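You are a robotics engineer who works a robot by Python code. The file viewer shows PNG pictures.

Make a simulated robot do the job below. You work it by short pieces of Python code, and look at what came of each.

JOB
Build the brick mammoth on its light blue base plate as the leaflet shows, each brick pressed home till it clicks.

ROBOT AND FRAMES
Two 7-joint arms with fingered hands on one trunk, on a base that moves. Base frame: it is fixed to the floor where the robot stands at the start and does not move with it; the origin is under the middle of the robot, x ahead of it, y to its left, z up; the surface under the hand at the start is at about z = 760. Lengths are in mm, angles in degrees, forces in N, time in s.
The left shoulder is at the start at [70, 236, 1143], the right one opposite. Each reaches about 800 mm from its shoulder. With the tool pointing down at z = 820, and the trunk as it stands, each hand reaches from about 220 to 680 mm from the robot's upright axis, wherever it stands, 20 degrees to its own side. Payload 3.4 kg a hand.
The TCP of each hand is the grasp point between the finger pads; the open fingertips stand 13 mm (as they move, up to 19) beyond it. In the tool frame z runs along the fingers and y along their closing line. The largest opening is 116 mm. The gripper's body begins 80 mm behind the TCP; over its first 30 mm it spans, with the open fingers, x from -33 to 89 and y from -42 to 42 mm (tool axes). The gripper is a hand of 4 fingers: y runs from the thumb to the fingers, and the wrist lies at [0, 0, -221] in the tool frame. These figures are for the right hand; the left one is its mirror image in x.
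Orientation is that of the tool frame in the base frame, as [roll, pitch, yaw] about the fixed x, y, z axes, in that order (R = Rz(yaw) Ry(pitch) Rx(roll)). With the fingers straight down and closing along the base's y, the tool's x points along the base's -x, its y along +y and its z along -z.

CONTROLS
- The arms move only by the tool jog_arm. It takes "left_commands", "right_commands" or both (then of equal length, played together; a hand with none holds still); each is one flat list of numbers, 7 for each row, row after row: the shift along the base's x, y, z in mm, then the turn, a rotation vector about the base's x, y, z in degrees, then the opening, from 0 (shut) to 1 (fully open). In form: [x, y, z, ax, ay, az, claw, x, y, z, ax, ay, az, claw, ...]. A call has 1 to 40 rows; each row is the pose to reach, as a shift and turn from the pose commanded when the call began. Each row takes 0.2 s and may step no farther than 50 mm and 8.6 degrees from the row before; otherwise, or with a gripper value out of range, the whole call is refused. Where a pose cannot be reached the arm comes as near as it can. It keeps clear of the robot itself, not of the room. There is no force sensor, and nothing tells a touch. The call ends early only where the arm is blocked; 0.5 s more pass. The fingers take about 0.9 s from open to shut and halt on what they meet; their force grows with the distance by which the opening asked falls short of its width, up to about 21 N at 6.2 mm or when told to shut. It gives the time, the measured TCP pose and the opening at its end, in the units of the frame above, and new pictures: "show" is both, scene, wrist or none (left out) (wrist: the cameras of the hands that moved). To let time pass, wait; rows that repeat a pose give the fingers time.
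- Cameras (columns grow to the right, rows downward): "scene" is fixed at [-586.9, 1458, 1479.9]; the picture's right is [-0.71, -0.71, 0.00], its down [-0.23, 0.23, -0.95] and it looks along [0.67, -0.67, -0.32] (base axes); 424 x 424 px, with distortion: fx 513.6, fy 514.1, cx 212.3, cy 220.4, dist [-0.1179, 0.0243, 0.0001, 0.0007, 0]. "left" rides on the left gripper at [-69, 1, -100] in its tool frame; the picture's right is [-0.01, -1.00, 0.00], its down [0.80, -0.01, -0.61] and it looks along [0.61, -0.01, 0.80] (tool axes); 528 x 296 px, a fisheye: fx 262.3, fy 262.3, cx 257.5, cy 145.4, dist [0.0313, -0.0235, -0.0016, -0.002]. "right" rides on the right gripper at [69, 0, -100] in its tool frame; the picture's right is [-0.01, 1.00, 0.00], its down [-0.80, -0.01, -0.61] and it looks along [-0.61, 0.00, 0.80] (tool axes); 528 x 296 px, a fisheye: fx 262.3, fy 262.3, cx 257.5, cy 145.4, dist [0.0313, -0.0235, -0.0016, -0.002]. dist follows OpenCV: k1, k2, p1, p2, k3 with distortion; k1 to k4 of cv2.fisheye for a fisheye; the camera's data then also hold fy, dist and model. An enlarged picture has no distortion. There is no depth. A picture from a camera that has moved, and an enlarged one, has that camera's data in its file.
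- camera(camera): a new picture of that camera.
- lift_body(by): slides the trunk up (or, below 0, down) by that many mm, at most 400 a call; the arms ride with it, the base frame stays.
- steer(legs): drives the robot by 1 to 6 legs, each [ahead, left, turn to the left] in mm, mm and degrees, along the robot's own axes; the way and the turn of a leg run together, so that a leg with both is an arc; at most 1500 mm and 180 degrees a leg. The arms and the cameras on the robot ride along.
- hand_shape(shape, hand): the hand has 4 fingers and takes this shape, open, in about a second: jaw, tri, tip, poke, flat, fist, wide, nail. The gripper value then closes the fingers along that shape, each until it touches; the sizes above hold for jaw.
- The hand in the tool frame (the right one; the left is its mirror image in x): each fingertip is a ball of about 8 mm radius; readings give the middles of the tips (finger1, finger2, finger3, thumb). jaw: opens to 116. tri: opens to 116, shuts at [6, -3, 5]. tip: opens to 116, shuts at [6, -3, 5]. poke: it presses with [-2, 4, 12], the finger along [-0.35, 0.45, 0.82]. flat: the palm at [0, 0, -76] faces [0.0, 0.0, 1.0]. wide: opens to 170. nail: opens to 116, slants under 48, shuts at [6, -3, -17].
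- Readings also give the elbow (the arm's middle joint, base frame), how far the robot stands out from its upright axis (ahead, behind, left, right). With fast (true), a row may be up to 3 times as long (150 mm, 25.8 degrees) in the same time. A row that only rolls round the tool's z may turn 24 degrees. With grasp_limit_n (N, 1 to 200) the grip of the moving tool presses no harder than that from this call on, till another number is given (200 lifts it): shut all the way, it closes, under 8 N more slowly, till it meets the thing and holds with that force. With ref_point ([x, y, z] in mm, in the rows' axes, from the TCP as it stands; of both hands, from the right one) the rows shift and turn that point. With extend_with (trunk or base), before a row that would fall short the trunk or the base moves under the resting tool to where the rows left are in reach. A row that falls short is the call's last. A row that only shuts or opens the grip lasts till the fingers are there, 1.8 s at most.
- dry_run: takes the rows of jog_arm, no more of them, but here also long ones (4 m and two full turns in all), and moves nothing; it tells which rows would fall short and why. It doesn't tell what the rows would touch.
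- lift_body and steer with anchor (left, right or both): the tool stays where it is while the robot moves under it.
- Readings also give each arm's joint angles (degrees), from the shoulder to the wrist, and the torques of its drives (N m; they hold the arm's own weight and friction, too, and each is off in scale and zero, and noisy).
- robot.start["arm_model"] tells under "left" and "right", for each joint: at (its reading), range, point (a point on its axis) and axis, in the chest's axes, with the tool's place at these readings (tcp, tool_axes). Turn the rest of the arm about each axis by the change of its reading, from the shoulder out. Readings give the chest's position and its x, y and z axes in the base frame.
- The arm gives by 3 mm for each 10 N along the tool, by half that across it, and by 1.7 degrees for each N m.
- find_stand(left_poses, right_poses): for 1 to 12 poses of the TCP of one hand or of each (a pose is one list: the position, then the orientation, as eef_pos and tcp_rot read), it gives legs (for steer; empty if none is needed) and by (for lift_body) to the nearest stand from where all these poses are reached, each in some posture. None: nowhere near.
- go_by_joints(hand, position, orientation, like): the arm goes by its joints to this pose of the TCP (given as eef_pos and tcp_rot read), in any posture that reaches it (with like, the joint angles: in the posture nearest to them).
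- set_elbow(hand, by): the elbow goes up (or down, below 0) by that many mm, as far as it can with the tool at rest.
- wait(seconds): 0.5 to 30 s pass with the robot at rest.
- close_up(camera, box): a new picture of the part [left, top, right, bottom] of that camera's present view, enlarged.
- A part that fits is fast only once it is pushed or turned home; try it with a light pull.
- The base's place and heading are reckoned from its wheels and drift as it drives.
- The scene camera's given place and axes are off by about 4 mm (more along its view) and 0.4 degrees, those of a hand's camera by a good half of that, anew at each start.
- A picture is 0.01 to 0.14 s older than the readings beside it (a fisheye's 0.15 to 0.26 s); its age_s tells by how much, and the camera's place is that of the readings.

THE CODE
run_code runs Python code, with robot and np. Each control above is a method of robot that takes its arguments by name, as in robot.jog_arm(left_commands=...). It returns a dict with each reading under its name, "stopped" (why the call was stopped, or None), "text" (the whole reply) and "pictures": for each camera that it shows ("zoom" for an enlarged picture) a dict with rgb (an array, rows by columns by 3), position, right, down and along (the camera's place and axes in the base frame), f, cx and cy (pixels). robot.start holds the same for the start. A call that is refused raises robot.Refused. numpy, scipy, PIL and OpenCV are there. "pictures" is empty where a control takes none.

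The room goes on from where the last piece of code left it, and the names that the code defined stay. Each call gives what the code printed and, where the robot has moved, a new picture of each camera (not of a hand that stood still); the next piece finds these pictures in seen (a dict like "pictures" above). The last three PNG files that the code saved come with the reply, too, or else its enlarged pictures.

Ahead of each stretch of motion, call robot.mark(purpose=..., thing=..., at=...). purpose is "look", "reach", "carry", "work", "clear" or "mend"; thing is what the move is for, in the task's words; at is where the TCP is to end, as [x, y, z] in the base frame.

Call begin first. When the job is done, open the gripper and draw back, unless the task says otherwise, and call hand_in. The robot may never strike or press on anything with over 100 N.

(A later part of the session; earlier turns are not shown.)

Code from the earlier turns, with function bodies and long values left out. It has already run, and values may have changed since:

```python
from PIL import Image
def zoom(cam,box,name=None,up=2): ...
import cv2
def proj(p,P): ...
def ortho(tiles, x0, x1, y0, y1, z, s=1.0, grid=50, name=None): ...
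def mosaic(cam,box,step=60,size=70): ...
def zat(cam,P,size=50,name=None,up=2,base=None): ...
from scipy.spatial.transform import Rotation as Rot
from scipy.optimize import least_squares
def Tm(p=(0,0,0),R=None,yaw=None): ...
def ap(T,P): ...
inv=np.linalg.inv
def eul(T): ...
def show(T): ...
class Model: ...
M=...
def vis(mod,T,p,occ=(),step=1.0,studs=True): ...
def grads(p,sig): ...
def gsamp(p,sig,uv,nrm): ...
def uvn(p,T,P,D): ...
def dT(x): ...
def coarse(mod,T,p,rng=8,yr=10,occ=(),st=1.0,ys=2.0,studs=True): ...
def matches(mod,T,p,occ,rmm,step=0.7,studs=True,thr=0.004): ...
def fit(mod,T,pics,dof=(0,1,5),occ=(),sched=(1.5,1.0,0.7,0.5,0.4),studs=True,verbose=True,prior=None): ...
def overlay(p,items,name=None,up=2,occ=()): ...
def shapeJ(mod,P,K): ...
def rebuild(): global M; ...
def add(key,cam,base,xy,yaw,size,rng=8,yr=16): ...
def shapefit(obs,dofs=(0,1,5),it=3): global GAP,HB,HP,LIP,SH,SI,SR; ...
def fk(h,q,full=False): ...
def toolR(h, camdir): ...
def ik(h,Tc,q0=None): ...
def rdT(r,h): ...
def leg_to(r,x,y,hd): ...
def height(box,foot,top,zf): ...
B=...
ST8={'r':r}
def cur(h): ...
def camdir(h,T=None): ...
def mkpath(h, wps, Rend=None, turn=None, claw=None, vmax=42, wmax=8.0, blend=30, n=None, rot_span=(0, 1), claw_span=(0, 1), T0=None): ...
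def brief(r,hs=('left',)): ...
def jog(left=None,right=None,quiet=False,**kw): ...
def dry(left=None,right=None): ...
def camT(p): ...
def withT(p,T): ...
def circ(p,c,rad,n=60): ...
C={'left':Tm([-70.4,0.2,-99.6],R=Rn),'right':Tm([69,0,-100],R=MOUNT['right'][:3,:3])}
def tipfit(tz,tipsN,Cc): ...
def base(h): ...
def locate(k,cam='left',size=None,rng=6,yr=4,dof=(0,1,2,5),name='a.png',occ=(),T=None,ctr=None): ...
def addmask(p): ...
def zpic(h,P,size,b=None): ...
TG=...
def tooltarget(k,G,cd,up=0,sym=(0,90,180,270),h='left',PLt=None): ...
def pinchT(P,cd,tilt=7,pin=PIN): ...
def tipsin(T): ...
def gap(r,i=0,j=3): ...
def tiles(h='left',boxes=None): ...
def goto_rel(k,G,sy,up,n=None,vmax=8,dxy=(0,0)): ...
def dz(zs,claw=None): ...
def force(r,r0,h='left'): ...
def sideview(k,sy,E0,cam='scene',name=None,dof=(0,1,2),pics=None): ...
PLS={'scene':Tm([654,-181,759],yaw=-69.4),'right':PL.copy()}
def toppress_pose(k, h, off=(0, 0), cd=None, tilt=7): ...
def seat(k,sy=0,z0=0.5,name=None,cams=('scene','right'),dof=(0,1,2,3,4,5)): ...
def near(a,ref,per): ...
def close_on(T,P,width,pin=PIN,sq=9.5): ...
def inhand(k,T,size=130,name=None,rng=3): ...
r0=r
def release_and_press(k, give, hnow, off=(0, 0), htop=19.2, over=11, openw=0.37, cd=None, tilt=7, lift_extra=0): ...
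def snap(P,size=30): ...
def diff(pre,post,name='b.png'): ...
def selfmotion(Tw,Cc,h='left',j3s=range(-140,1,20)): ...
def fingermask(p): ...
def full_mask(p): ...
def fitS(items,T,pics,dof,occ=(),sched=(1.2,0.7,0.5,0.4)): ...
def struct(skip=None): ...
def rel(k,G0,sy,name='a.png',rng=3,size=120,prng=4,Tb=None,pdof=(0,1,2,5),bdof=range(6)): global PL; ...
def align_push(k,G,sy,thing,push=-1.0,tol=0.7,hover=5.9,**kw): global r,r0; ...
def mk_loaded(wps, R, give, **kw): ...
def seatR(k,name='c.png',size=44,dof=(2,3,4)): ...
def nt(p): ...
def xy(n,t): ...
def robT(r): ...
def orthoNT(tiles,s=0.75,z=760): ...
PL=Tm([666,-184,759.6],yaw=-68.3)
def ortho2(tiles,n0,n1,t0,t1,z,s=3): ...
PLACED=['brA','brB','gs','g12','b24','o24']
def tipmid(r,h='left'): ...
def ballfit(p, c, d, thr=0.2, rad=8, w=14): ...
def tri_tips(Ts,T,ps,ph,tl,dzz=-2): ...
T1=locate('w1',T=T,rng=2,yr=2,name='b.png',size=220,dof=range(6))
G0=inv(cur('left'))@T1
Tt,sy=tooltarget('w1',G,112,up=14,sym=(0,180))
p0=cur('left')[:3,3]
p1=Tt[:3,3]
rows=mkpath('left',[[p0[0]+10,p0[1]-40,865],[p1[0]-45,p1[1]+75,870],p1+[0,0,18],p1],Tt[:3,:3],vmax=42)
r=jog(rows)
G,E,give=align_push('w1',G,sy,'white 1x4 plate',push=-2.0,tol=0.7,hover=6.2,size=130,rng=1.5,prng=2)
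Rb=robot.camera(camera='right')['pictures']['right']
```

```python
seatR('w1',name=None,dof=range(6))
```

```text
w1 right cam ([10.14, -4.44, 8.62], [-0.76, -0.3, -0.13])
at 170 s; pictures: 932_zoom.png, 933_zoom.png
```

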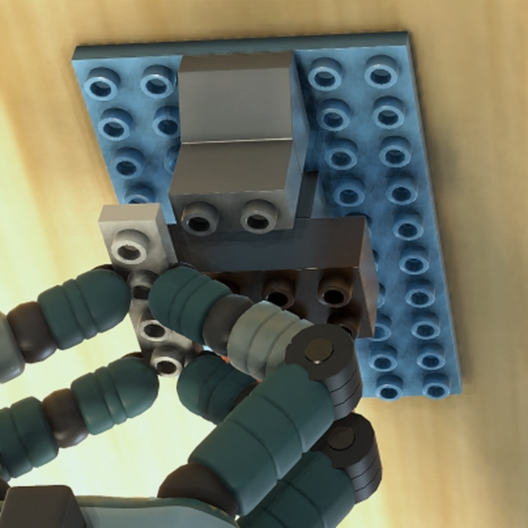

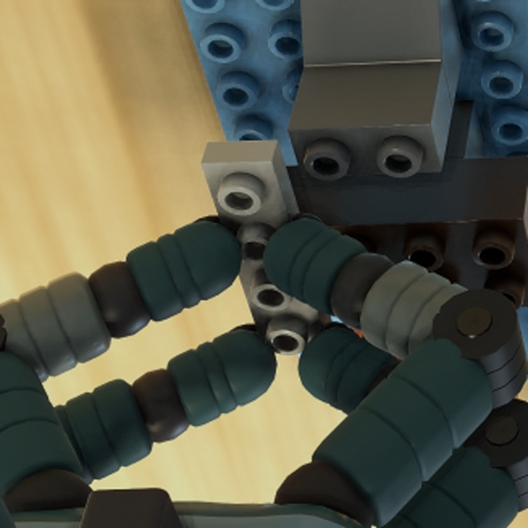

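```python
b=base('left');ts=[full_mask(p) for p in tiles()];wide=full_mask(withT(zoom('left',[143,0,373,230]),camT(b)))
it_=struct('w1');m=M['p14'];Tb=cur('left')@G
P6=PL
for k_ in range(3):
    P6,n,e=fitS(it_,P6,ts,range(6),[(m,Tb)],sched=(1.5,1.0,0.7,0.5,0.4));print(show(P6),n,e)
print(show(inv(P6@TG['w1'])@Tb))
overlay(wide,[(m,Tb)]+[(m2,P6@L) for m2,L in it_],'a.png')
Image.fromarray(np.where(wide['mask'][...,None],wide['rgb']//3+np.array([80,0,0],np.uint8),wide['rgb'])).save('b.png')
```

```text
([665.28, -188.63, 759.91], [-0.15, -0.53, -67.9]) 1619 0.4846965177566438
([665.28, -188.63, 759.92], [-0.15, -0.53, -67.9]) 1619 0.4838734810577096
([665.28, -188.63, 759.92], [-0.15, -0.53, -67.9]) 1618 0.484858061333931
([1.32, 0.45, 3.6], [-1.5, 0.38, -0.08])
at 170 s; pictures: a.png, b.png
```

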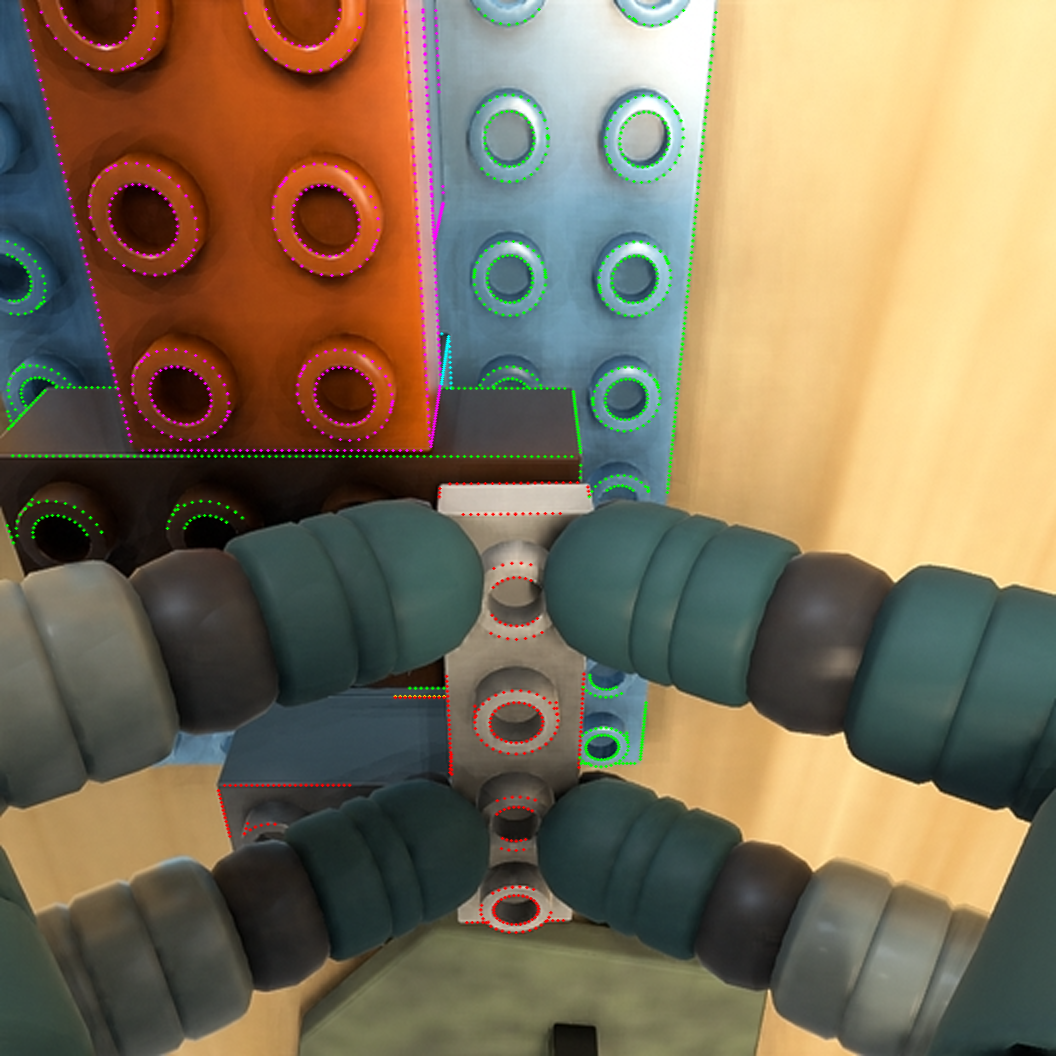

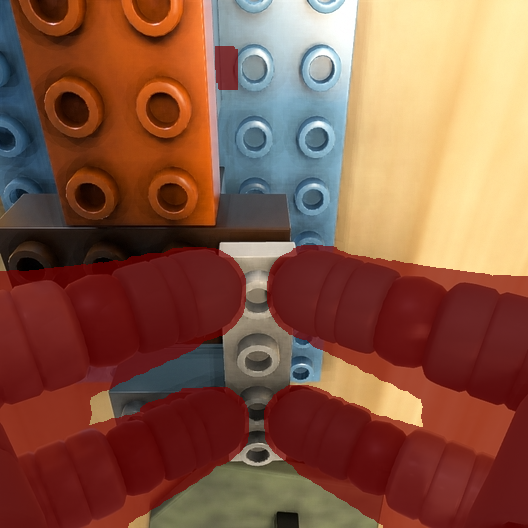

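```python
def fitmulti(m,L,views,dof=range(6),sched=(1.5,1.0,0.7,0.5,0.4),items=()):
    # views: list of (picture, structure pose in that picture's frame); L: brick pose in the plate frame
    dof=list(dof)
    for rmm in sched:
        ms=[(p,P_)+matches(m,P_@L,p,[(m2,P_@L2) for m2,L2 in items],rmm) for p,P_ in views]
        def res(x):
            y=np.zeros(6);y[dof]=x;L1=L@dT(y)
            return np.concatenate([((proj(p,ap(P_@L1,P))-q)*n).sum(1)*w for p,P_,P,q,n,w,K in ms if len(P)])
        s=least_squares(res,np.zeros(len(dof)),loss='cauchy',f_scale=0.7);y=np.zeros(6);y[dof]=s.x;L=L@dT(y)
    return L,len(s.fun),float(np.median(abs(s.fun)))
def viewR(k,h='right',size=44):
    Rb=robot.camera(camera=h)['pictures'][h];it_=struct(k);m=M[B[k][0]]
    p=addmask(zat(h,ap(PLS[h],[10,0,15]),80,base=Rb))
    P_=coarse(M['plate'],PLS[h],p,4,1,[(m2,PLS[h]@L) for m2,L in it_[1:]],ys=1.0)
    q=addmask(zat(h,ap(P_,TG[k][:3,3]+[0,0,8]),size,base=Rb))
    P_,n,e=fitS(it_,P_,[p,q],range(6),[(m,P_@Tm([0,0,2])@TG[k])]);PLS[h]=P_;print('other cam',show(P_),n,round(e,2));return q,P_
q,PR=viewR('w1')
pb=zpic('left',ap(Tb,[0,0,3]),130,b)
L,n,e=fitmulti(m,inv(P6)@Tb,[(pb,P6),(q,PR)],items=it_[1:]);print(show(inv(TG['w1'])@L),n,e)
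overlay(pb,[(m,P6@L)],'a.png');overlay(q,[(m,PR@L)]+[(m2,PR@L2) for m2,L2 in it_],'b.png')
```

```text
other cam ([666.4, -186.55, 757.79], [0.23, 0.07, -68.01]) 4621 0.37
([0.98, 0.62, 3.88], [-0.62, 0.61, -0.07]) 619 0.3668419404577704
at 170 s; pictures: a.png, b.png
```

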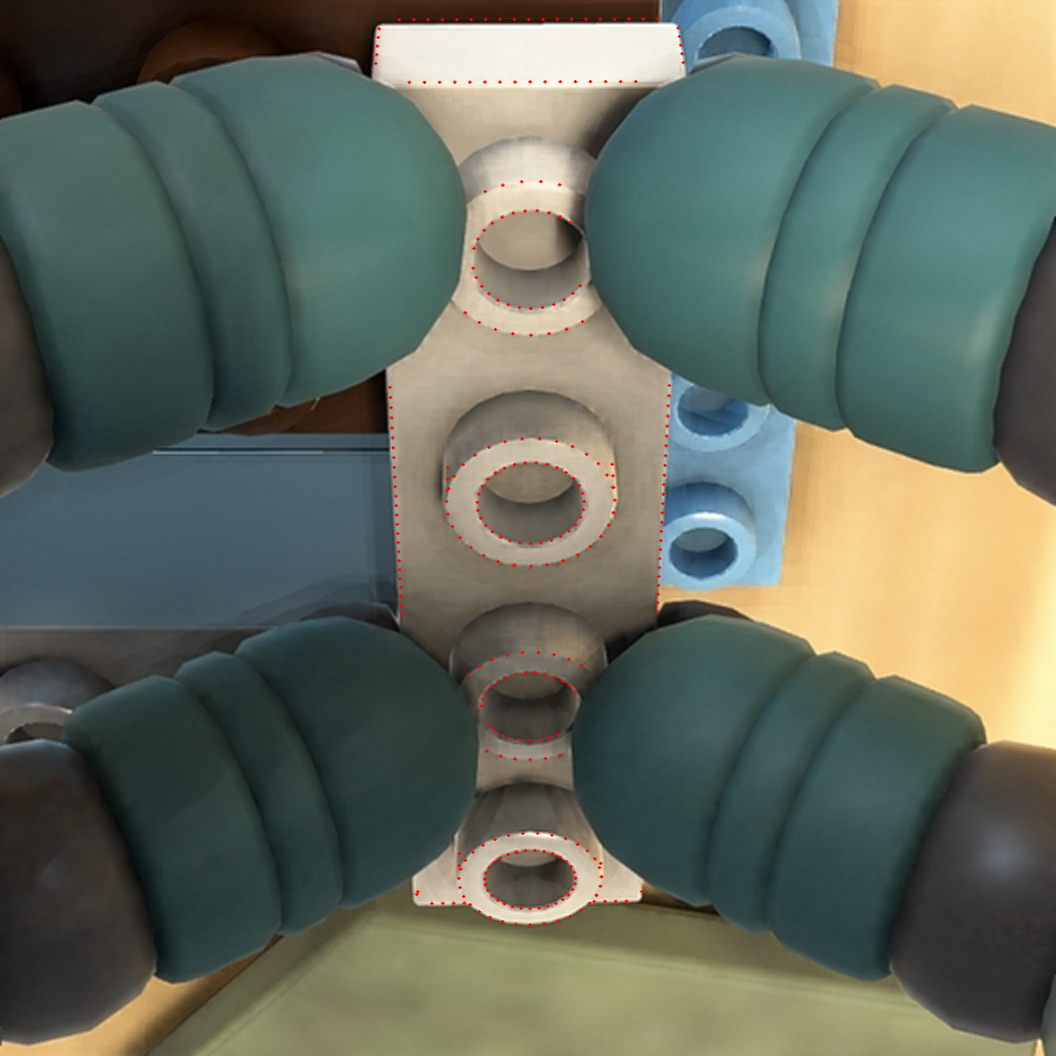

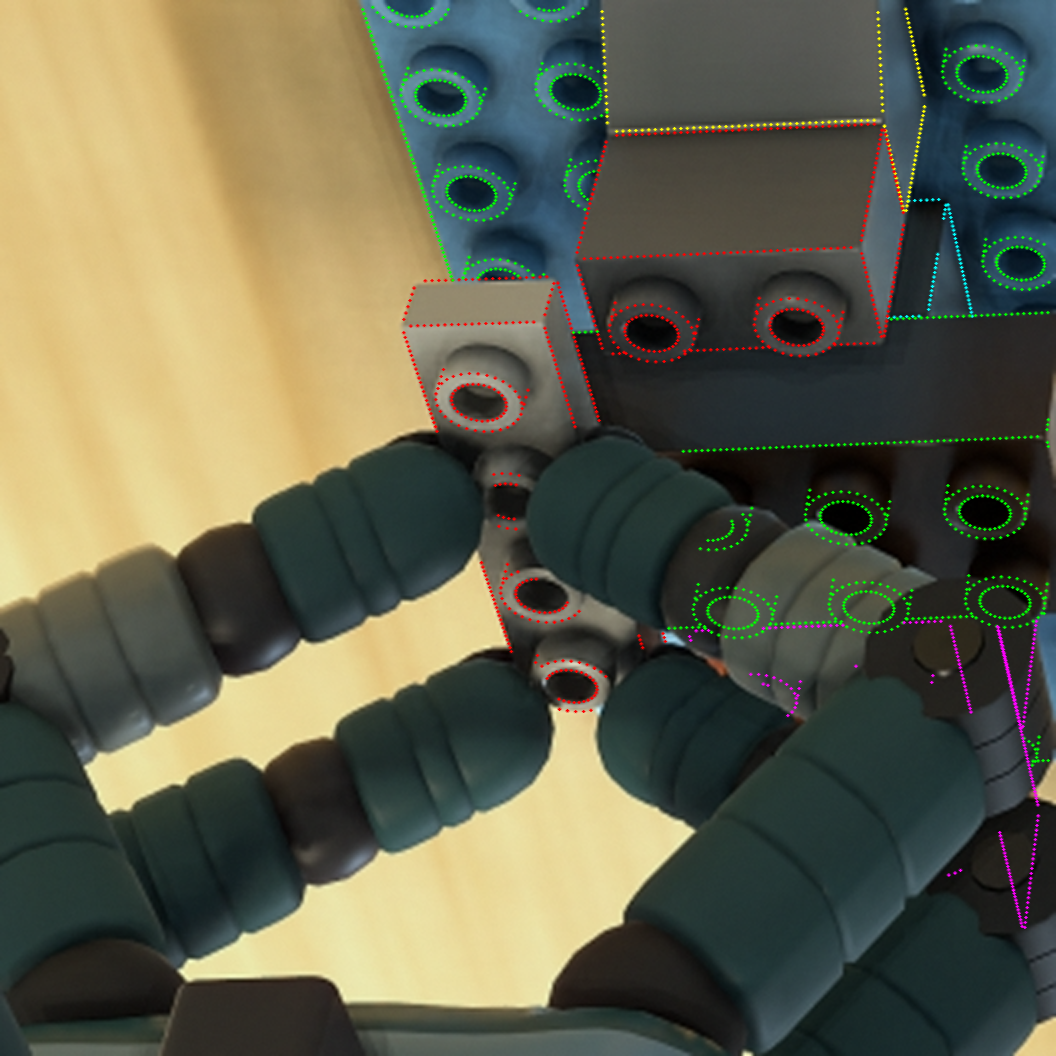

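```python
def stereo(k,G,sy=0,size=130,name=None,other='right',prng=0):
    global PL
    b=base('left');ts=[full_mask(p) for p in tiles()];it_=struct(k);m=M[B[k][0]];Tb=cur('left')@G
    P6=PL
    for k_ in range(2):P6,n,e=fitS(it_,P6,ts,range(6),[(m,Tb)],sched=(2.0,1.5,1.0,0.7,0.5,0.4))
    print('own cam',show(P6),n,round(e,2));PL=P6
    q,PR=viewR(k,other);pb=zpic('left',ap(Tb,[0,0,m.h/2]),size,b)
    L,n,e=fitmulti(m,inv(P6)@Tb,[(pb,P6),(q,PR)],items=it_[1:],sched=(2.0,1.5,1.0,0.7,0.5,0.4))
    E=inv(Tm(TG[k][:3,3]))@L@Tm(yaw=-sy-eul(TG[k])[2]);G=inv(cur('left'))@P6@L
    print('G',show(G));print('stereo: brick vs target',show(E),n,round(e,2))
    if name:Image.fromarray(np.hstack([overlay(pb,[(m,P6@L)],up=1),overlay(q,[(m,PR@L)],up=1)])).resize((1800,900),Image.BICUBIC).save(name)
    return G,E
G=inv(cur('left'))@P6@L;PL=P6
d=PL[:3,:3]@np.array([-1.2,-0.7,4.8])
r=jog([list(d*[0.3,0.3,0.8])+[0,0,0,0],list(d)+[0,0,0,0]]);print('F',force(r,r0))
G,E=stereo('w1',G,name='a.png')
```

```text
left [697.7, -201.5, 805.5] [-179.6, -1.1, -68.2] w 6.4 q [69.9, 6.6, -87.8, 83.5, -110.1, 86.4, 84.3] tips [[-19.3, 11.3, -19.8], [18.9, 11.5, -18.4], [19.0, -9.9, -18.2], [-19.7, -9.6, -18.2]]
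t 170.6 stopped None chest [271.9, -253.7, 1142.8]
F (array([0.3, 0.3, 2.8]), 2.8)
own cam ([665.24, -188.37, 760.5], [-0.16, -0.28, -67.88]) 1596 0.48
other cam ([666.57, -186.34, 757.65], [0.11, 0.05, -67.99]) 4651 0.38
G ([8.46, 0.35, -3.61], [176.91, -1.42, -0.25])
stereo: brick vs target ([1.01, 0.56, 3.88], [-2.53, 0.6, -0.06]) 624 0.36
at 171 s; pictures: scene, a.png
```

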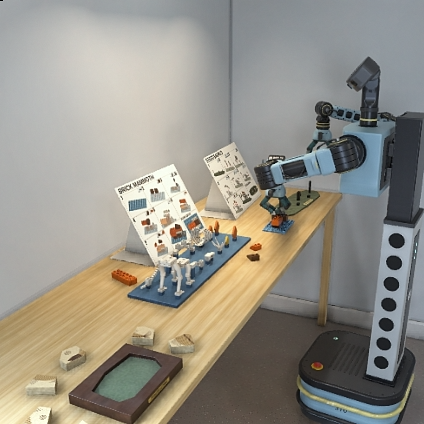

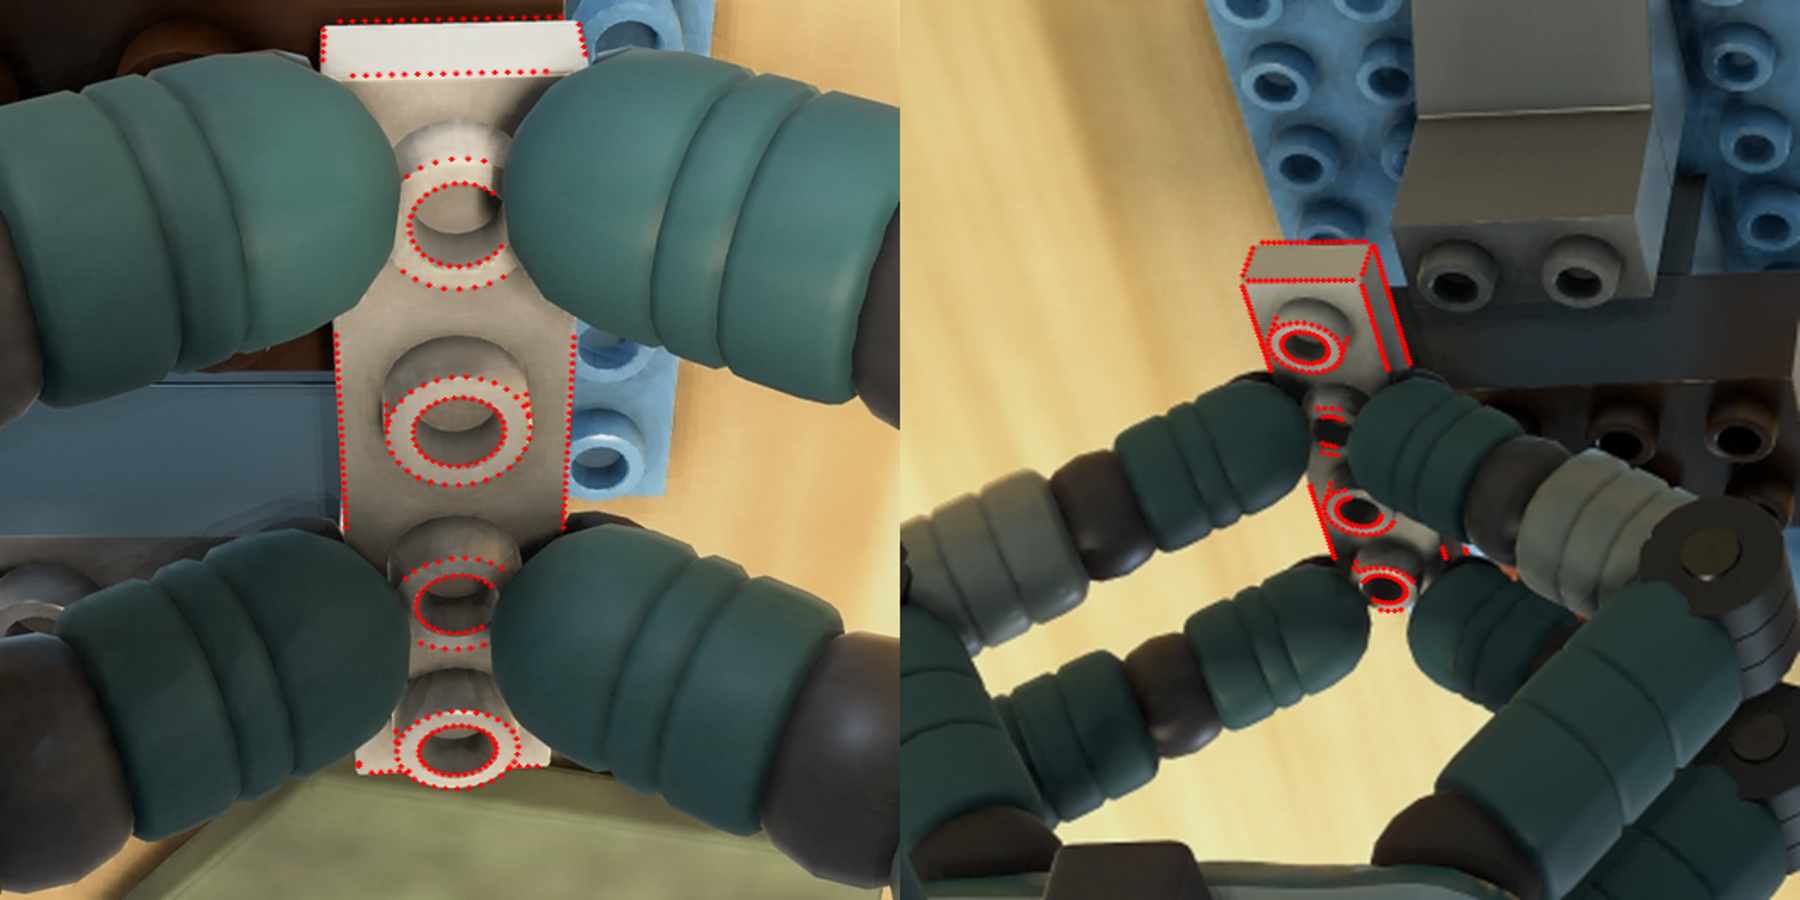

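```python
d=PL[:3,:3]@np.array([-1.3,-0.8,0.6])
r=jog([list(d)+[0,0,0,0]]);print('F',force(r,r0))
G,E=stereo('w1',G,name='a.png')
```

```text
left [694.5, -199.9, 804.6] [-179.6, -1.1, -68.1] w 5.6 q [69.8, 7.2, -87.8, 84.4, -110.2, 86.4, 84.8] tips [[-19.5, 12.1, -17.9], [18.9, 11.3, -17.3], [19.0, -9.9, -18.2], [-19.7, -9.6, -18.2]]
t 171.1 stopped None chest [272.1, -253.5, 1142.9]
F (array([0.6, 0.3, 1.2]), 1.3)
own cam ([662.8, -187.76, 760.04], [-1.76, -0.72, -68.1]) 1399 0.88
other cam ([665.45, -186.08, 757.83], [0.13, 0.01, -68.1]) 4615 0.36
G ([8.57, 0.41, -3.23], [179.44, -0.85, -2.82])
stereo: brick vs target ([0.19, -1.03, 3.48], [1.58, 0.37, 2.83]) 511 0.68
at 171 s; pictures: scene, a.png
```

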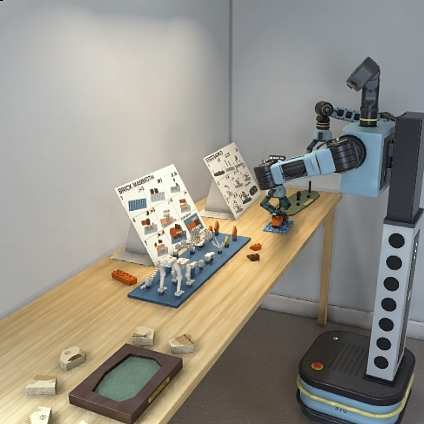

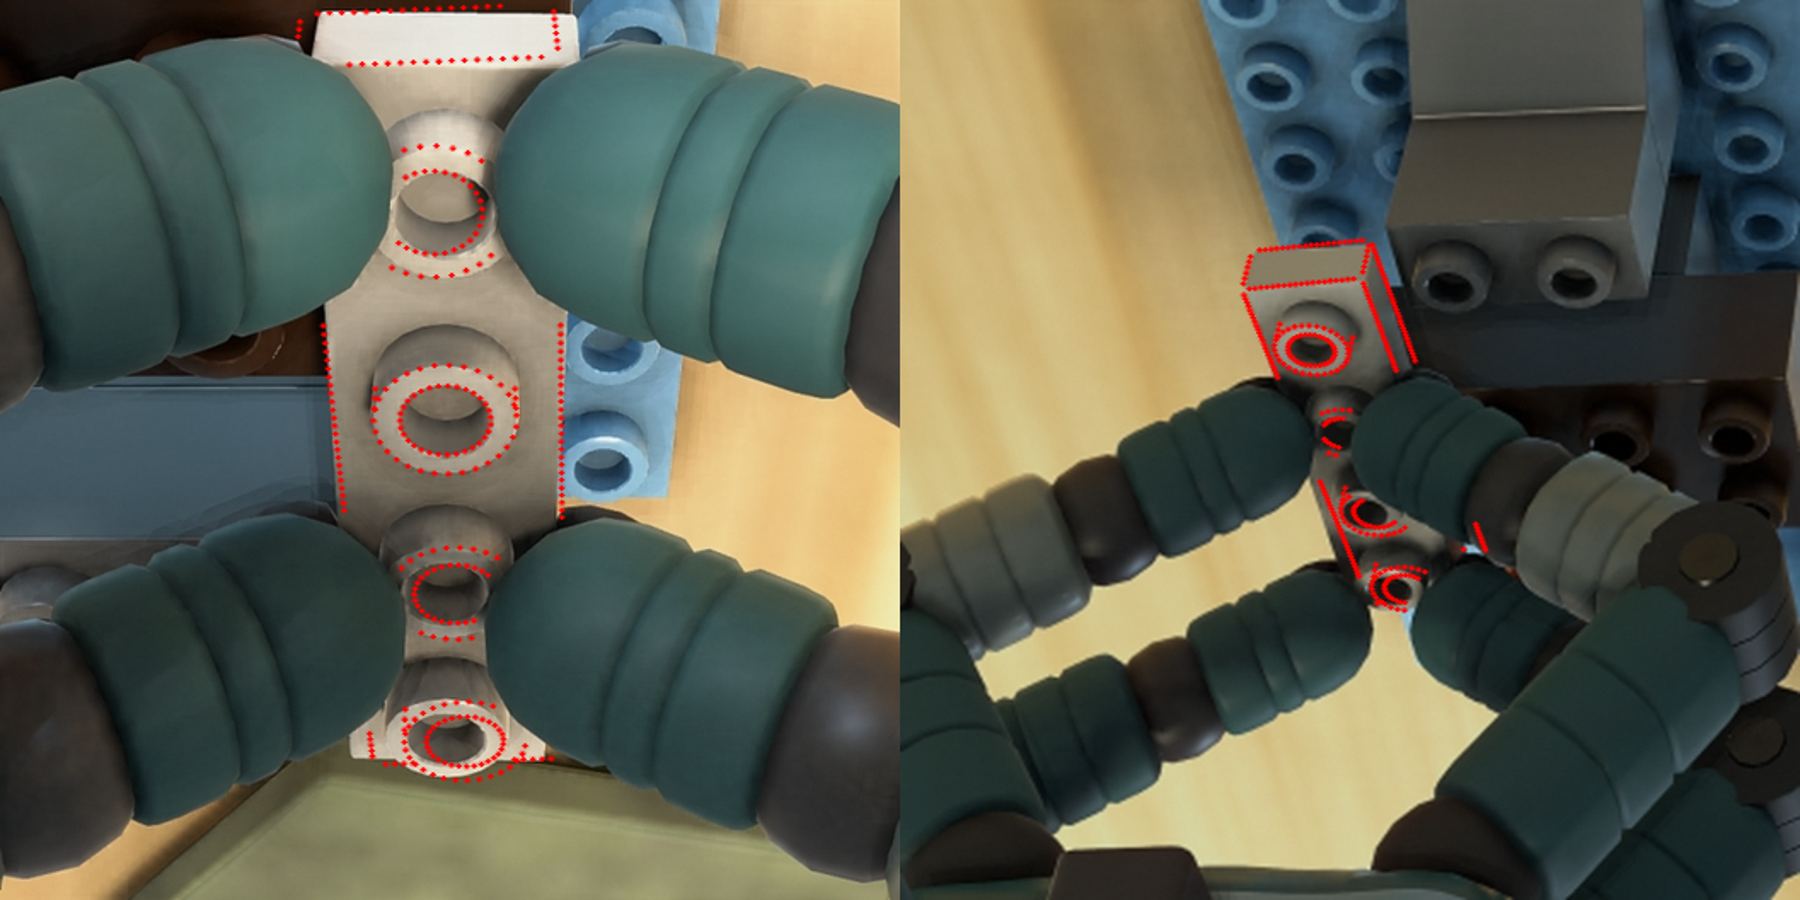

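```python
def stereo(k,G,sy=0,size=130,name=None,h='left',prng=4,rng=2):
    global PL
    other='right' if h=='left' else 'left'
    b=base(h);fm=(lambda p:full_mask(p)) ;ts=[fm(p) for p in tiles(h)];it_=struct(k);m=M[B[k][0]];Tb=cur(h)@G
    wide=fm(withT(zoom(h,[143,0,373,230]),camT(b)));pb=zpic(h,ap(Tb,[0,0,m.h/2]),size,b)
    P6=Tm(PL[:3,3],R=Rot.from_euler('xyz',[-0.12,-0.1,eul(PL)[2]],degrees=True).as_matrix());oc=lambda P_:[(m2,P_@L) for m2,L in it_[1:]]
    P6=coarse(M['plate'],P6,wide,prng,1,[(m,Tb)]+oc(P6),ys=1.0)
    Tb=coarse(m,Tb,pb,rng,2,oc(P6),st=0.5,ys=1.0);Tb=fit(m,Tb,pb,dof=range(6),occ=oc(P6),verbose=False)
    P6,n,e=fitS(it_,P6,ts,(0,1,2,5),[(m,Tb)],sched=(1.5,1.0,0.7,0.5))
    P6,n,e=fitS(it_,P6,ts,range(6),[(m,Tb)],sched=(1.0,0.7,0.5,0.4))
    print('own cam',show(P6),n,round(e,2));PL=P6
    Ef=lambda L:inv(Tm(TG[k][:3,3]))@L@Tm(yaw=-sy-eul(TG[k])[2]);print('mono',show(Ef(inv(P6)@Tb)))
    q,PR=viewR(k,other)
    L,n,e=fitmulti(m,inv(P6)@Tb,[(pb,P6),(q,PR)],items=it_[1:])
    E=Ef(L);G=inv(cur(h))@P6@L
    print('G',show(G));print('stereo: brick vs target',show(E),n,round(e,2))
    if name:Image.fromarray(np.hstack([overlay(pb,[(m,P6@L)],up=1),overlay(q,[(m,PR@L)],up=1)])).resize((1800,900),Image.BICUBIC).save(name)
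    return G,E
G=Tm([8.7,0.5,-3.0],R=Rot.from_euler('xyz',[179.5,-0.3,-0.2],degrees=True).as_matrix())
PL=Tm([664,-188,759.8],yaw=-68)
G,E=stereo('w1',G,name='a.png')
```

```text
own cam ([662.83, -187.6, 759.67], [-0.14, -0.28, -67.91]) 1649 0.47
mono ([0.44, -0.19, 2.86], [0.49, 0.26, 0.13])
other cam ([665.47, -186.06, 757.83], [0.14, 0.01, -68.11]) 4608 0.37
G ([8.45, 0.45, -3.19], [-178.83, -1.35, -0.41])
stereo: brick vs target ([-0.07, 0.09, 3.38], [1.71, 0.53, 0.22]) 611 0.39
at 171 s; pictures: a.png
```

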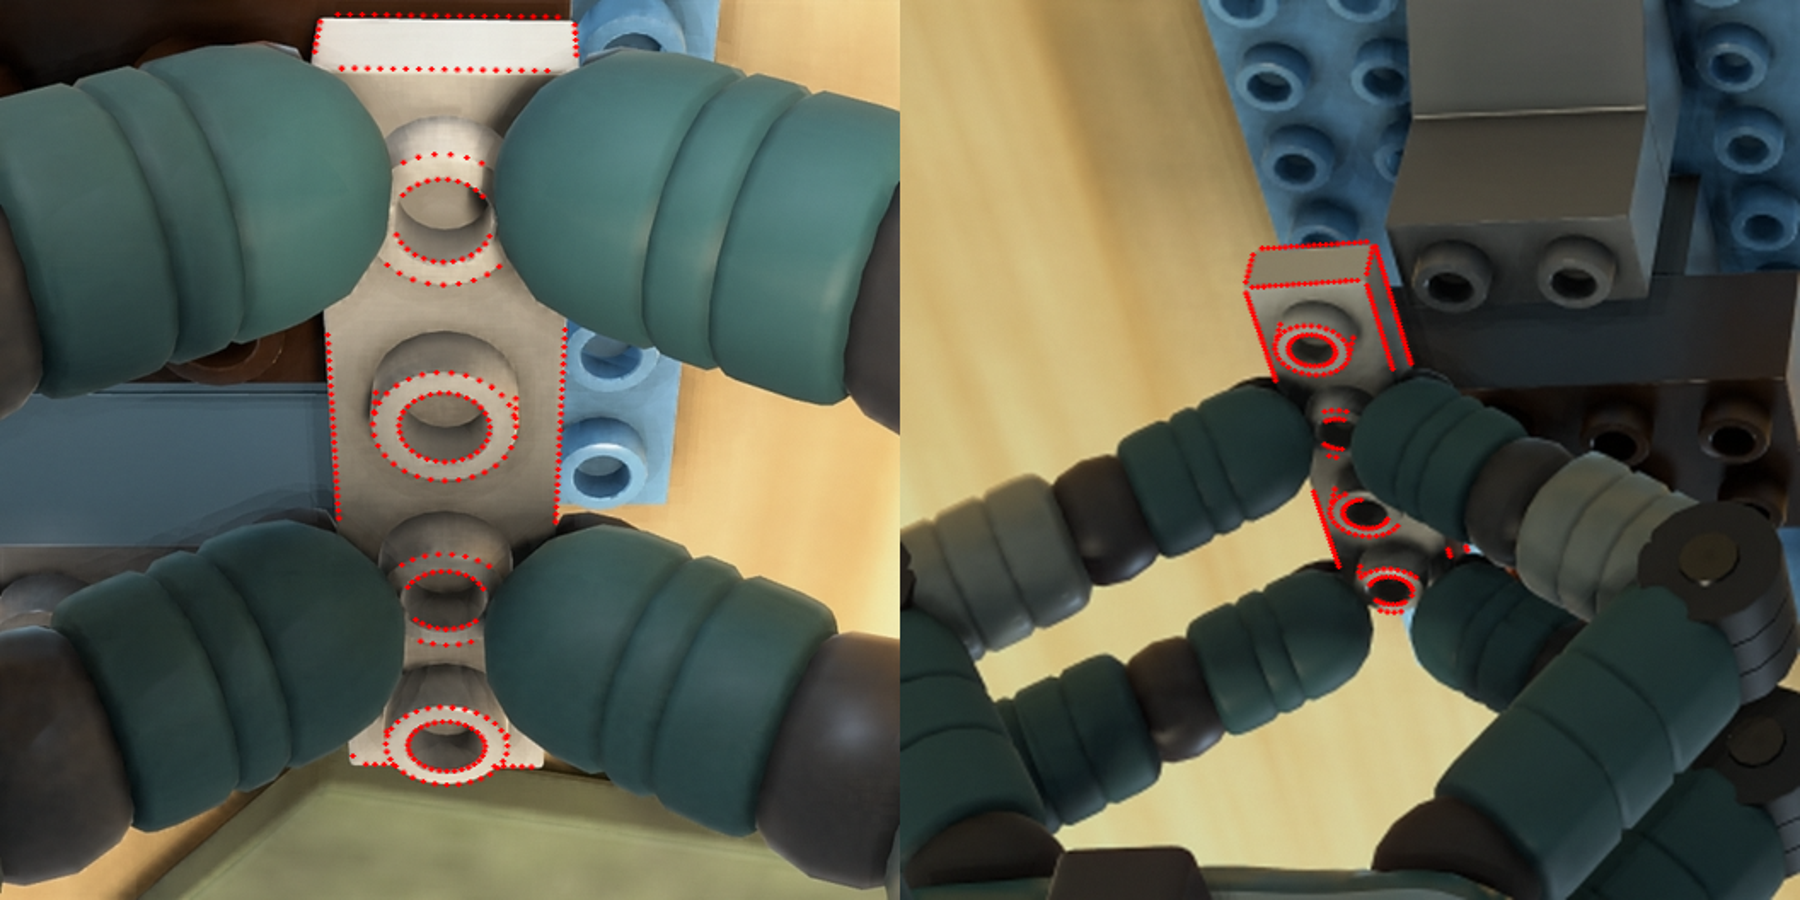

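```python
robot.mark(purpose='work',thing='white 1x4 plate',at=list(cur('left')[:3,3]-[0,0,3]))
r=jog(dz([-3,-6,-9]));print('F',force(r,r0))
G,E=stereo('w1',G,name='a.png')
```

```text
left [695.9, -199.4, 799.4] [-179.6, -1.2, -68.3] w 6.0 q [69.5, 7.0, -88.1, 83.7, -110.5, 85.9, 84.4] tips [[-19.1, 11.7, -18.1], [18.9, 11.3, -17.3], [19.0, -9.9, -18.2], [-19.7, -9.6, -18.2]]
t 172.0 stopped None chest [271.7, -254.6, 1142.1]
F (array([-0.3,  2.4, 13.2]), 11.8)
own cam ([664.21, -187.06, 758.08], [-0.17, -0.35, -68.02]) 1586 0.47
mono ([-0.94, 0.02, 0.9], [-0.26, 0.75, 0.02])
other cam ([662.31, -183.87, 758.82], [0.23, 0.14, -67.94]) 4449 0.37
G ([8.51, 0.5, -3.41], [179.49, -1.03, -0.31])
stereo: brick vs target ([0.01, 0.06, -0.02], [0.05, 0.18, 0.04]) 618 0.34
at 172 s; pictures: scene, left, a.png
```

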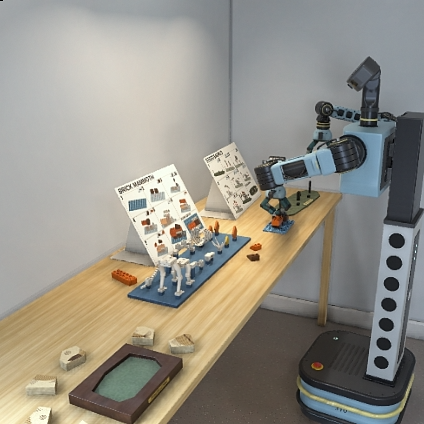

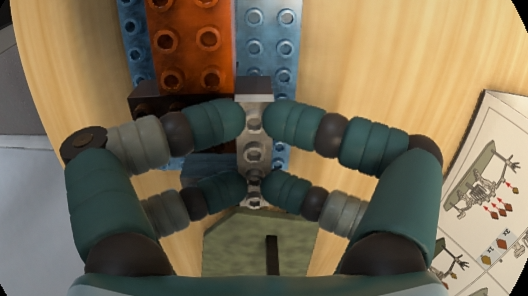

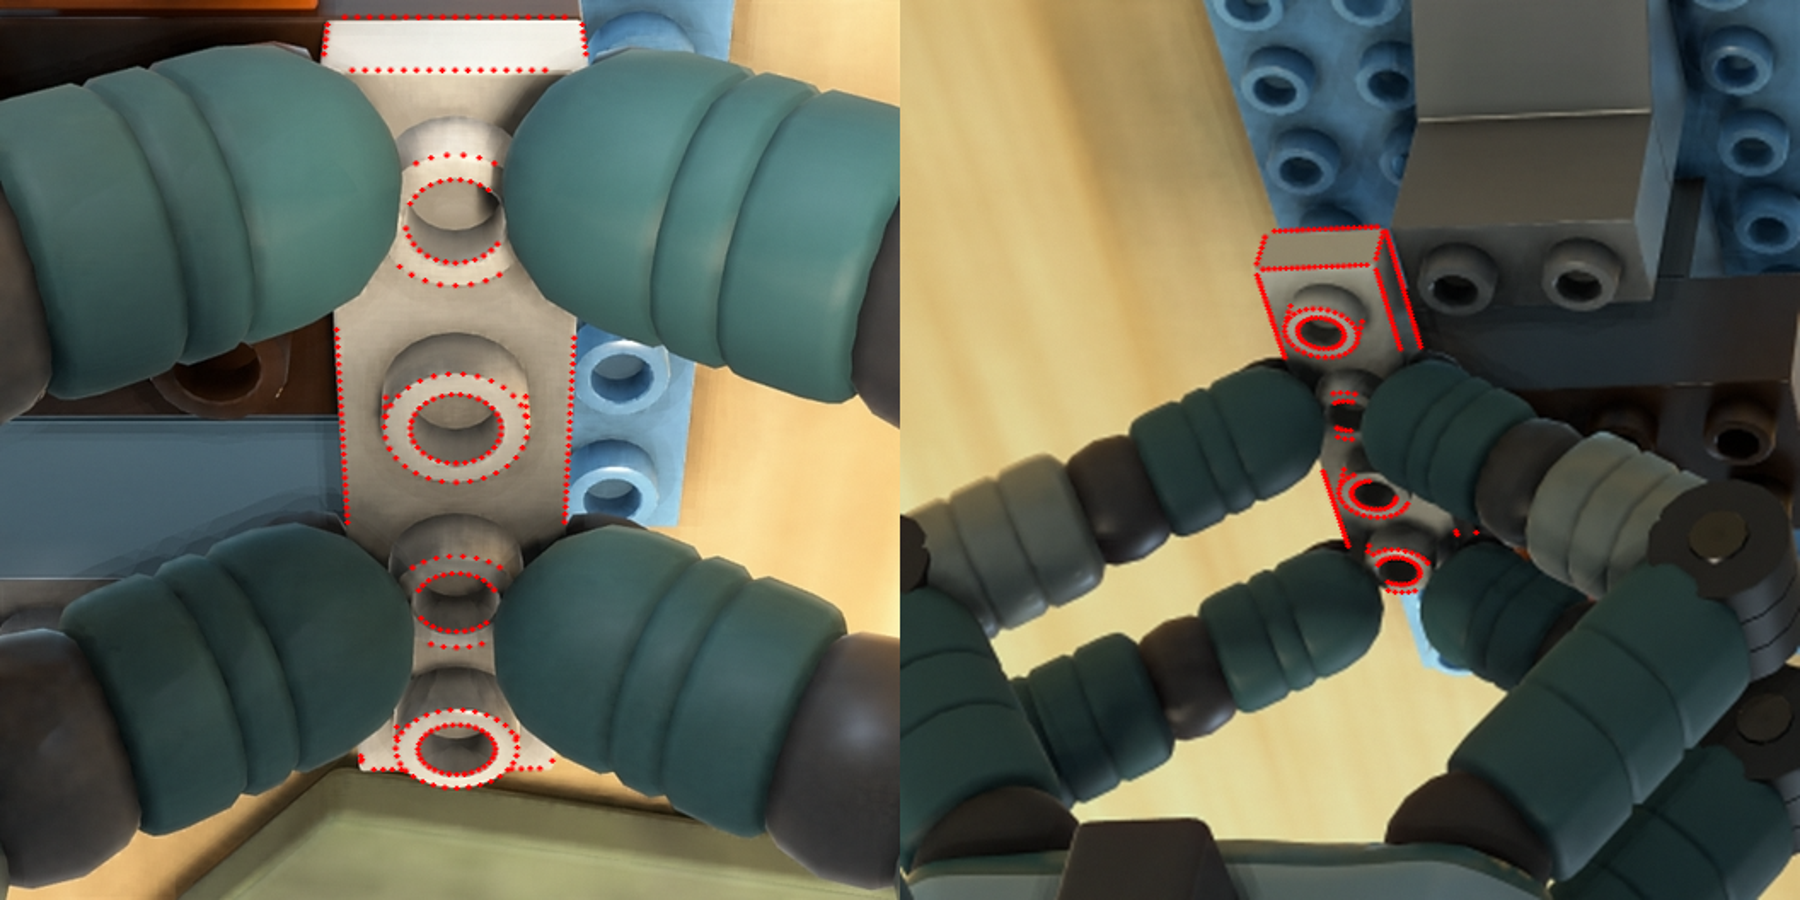

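```python
Pp=ap(PL,[-215,5,195]);robot.mark(purpose='clear',thing='white 1x4 plate',at=list(Pp))
give=5.6;T0=cur('left')
rows=[[0,0,3.5,0,0,0,0.0],[0,0,give,0,0,0,0.2],[0,0,give+1,0,0,0,0.22]]
Ts_=T0.copy();Ts_[2,3]+=1
r2=mkpath('left',[T0[:3,3]+[0,0,60],Pp],toolR('left',112),T0=Ts_,vmax=42);r2[:,2]+=give+1;r2[:,6]=0.22
rows=np.vstack([rows,r2]);dry(rows)
r=jog(rows);PLACED.append('w1')
q,PR=viewR('w1')
Lw=fitmulti(M['p14'],TG['w1'],[(q,PR)],dof=(2,3,4),items=struct('w1')[1:]);print(show(inv(TG['w1'])@Lw[0]),Lw[1:])
Image.fromarray(cv2.resize(q['rgb'],None,fx=2,fy=2,interpolation=cv2.INTER_CUBIC)).save('a.png')
```

```text
every row is in reach
left fingertips at the last pose, as now bent (base frame): [[571.0, 29.0, 972.0], [585.0, -6.0, 970.0], [604.0, 1.0, 970.0], [590.0, 37.0, 972.0]]
left [587.7, 17.7, 953.8] [-180.0, 0.0, -68.2] w 25.2 q [77.4, 57.1, -70.1, 127.2, -90.0, 101.4, 76.4] tips [[-18.7, 21.5, -17.3], [19.7, 20.6, -17.1], [19.1, -21.3, -17.2], [-18.7, -20.8, -17.5]]
t 175.0 stopped None chest [272.0, -252.7, 1142.1]
other cam ([664.24, -184.73, 760.47], [0.09, 0.25, -67.97]) 6862 0.34
([-0.0, -0.0, 0.01], [-0.38, 0.05, -0.0]) (549, 0.3673406979034922)
at 175 s; pictures: scene, left, a.png
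```

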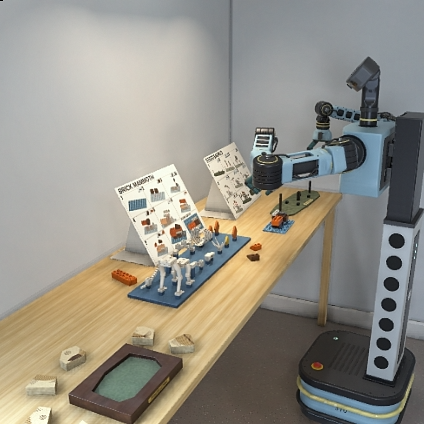

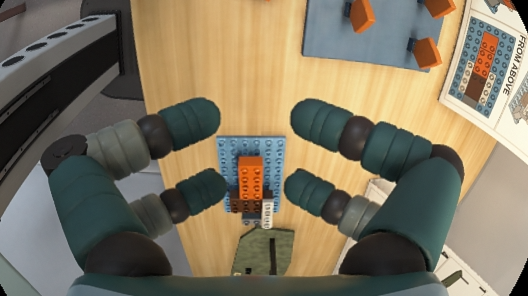

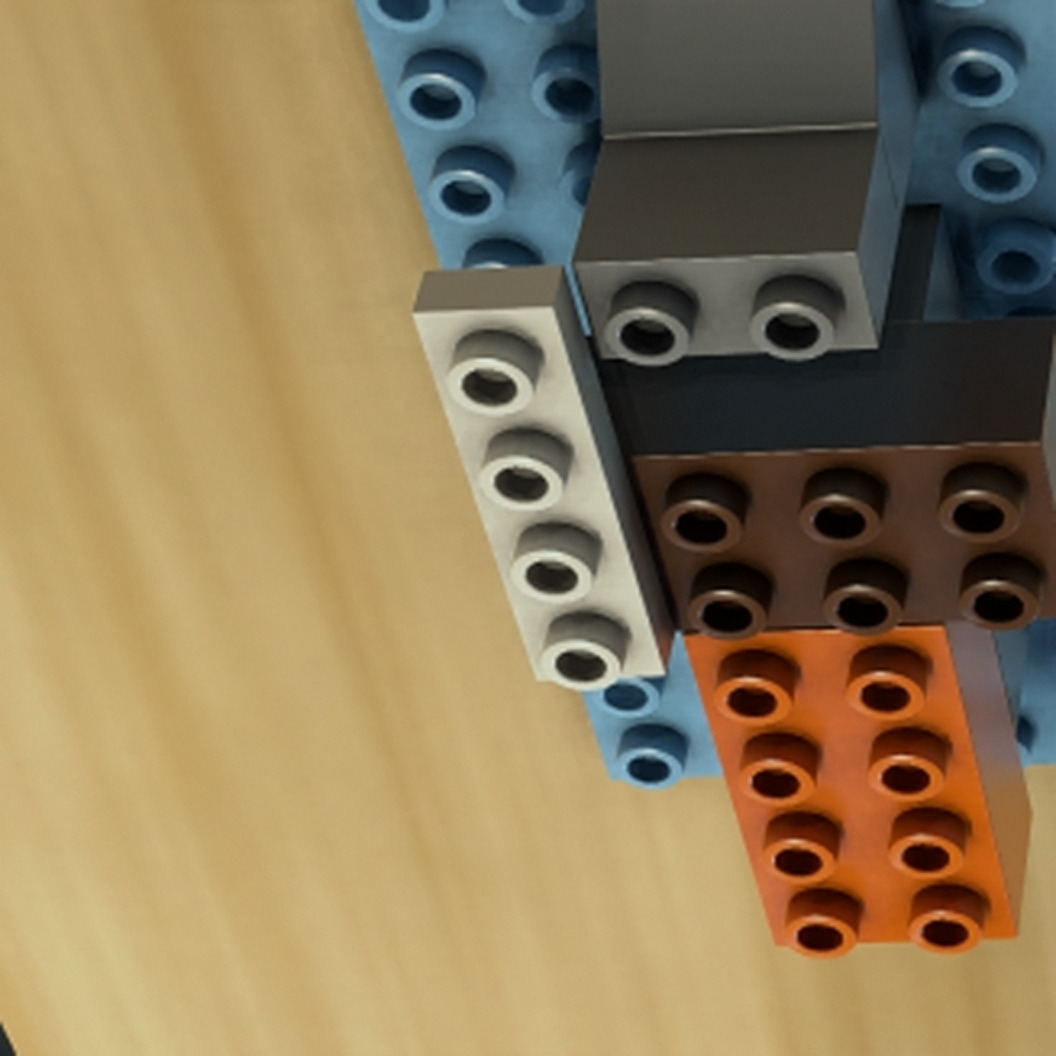

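```python
p=zoom('left',[432,15,528,135],'a.png',up=2)
print(C['left'][:3,3],C['right'][:3,3],eul(C['left']),eul(C['right']))
def tipcal(h,tips):
    Cc=C[h].copy();b=withT(robot.camera(camera=h)['pictures'][h],Cc)
    tz=[zat(h,c,64,base=b) for c in tips];tz=[withT_(p,b,h) for p in tz] if False else tz
    return b,tz
```

```text
[-7.04e+01  5.00e-02 -1.00e+02] [  69.    0. -100.] [-3.742e+01  7.000e-02 -9.061e+01] [-3.72642186e+01  8.78193144e-02  9.04403446e+01]
at 175 s; pictures: a.png
```

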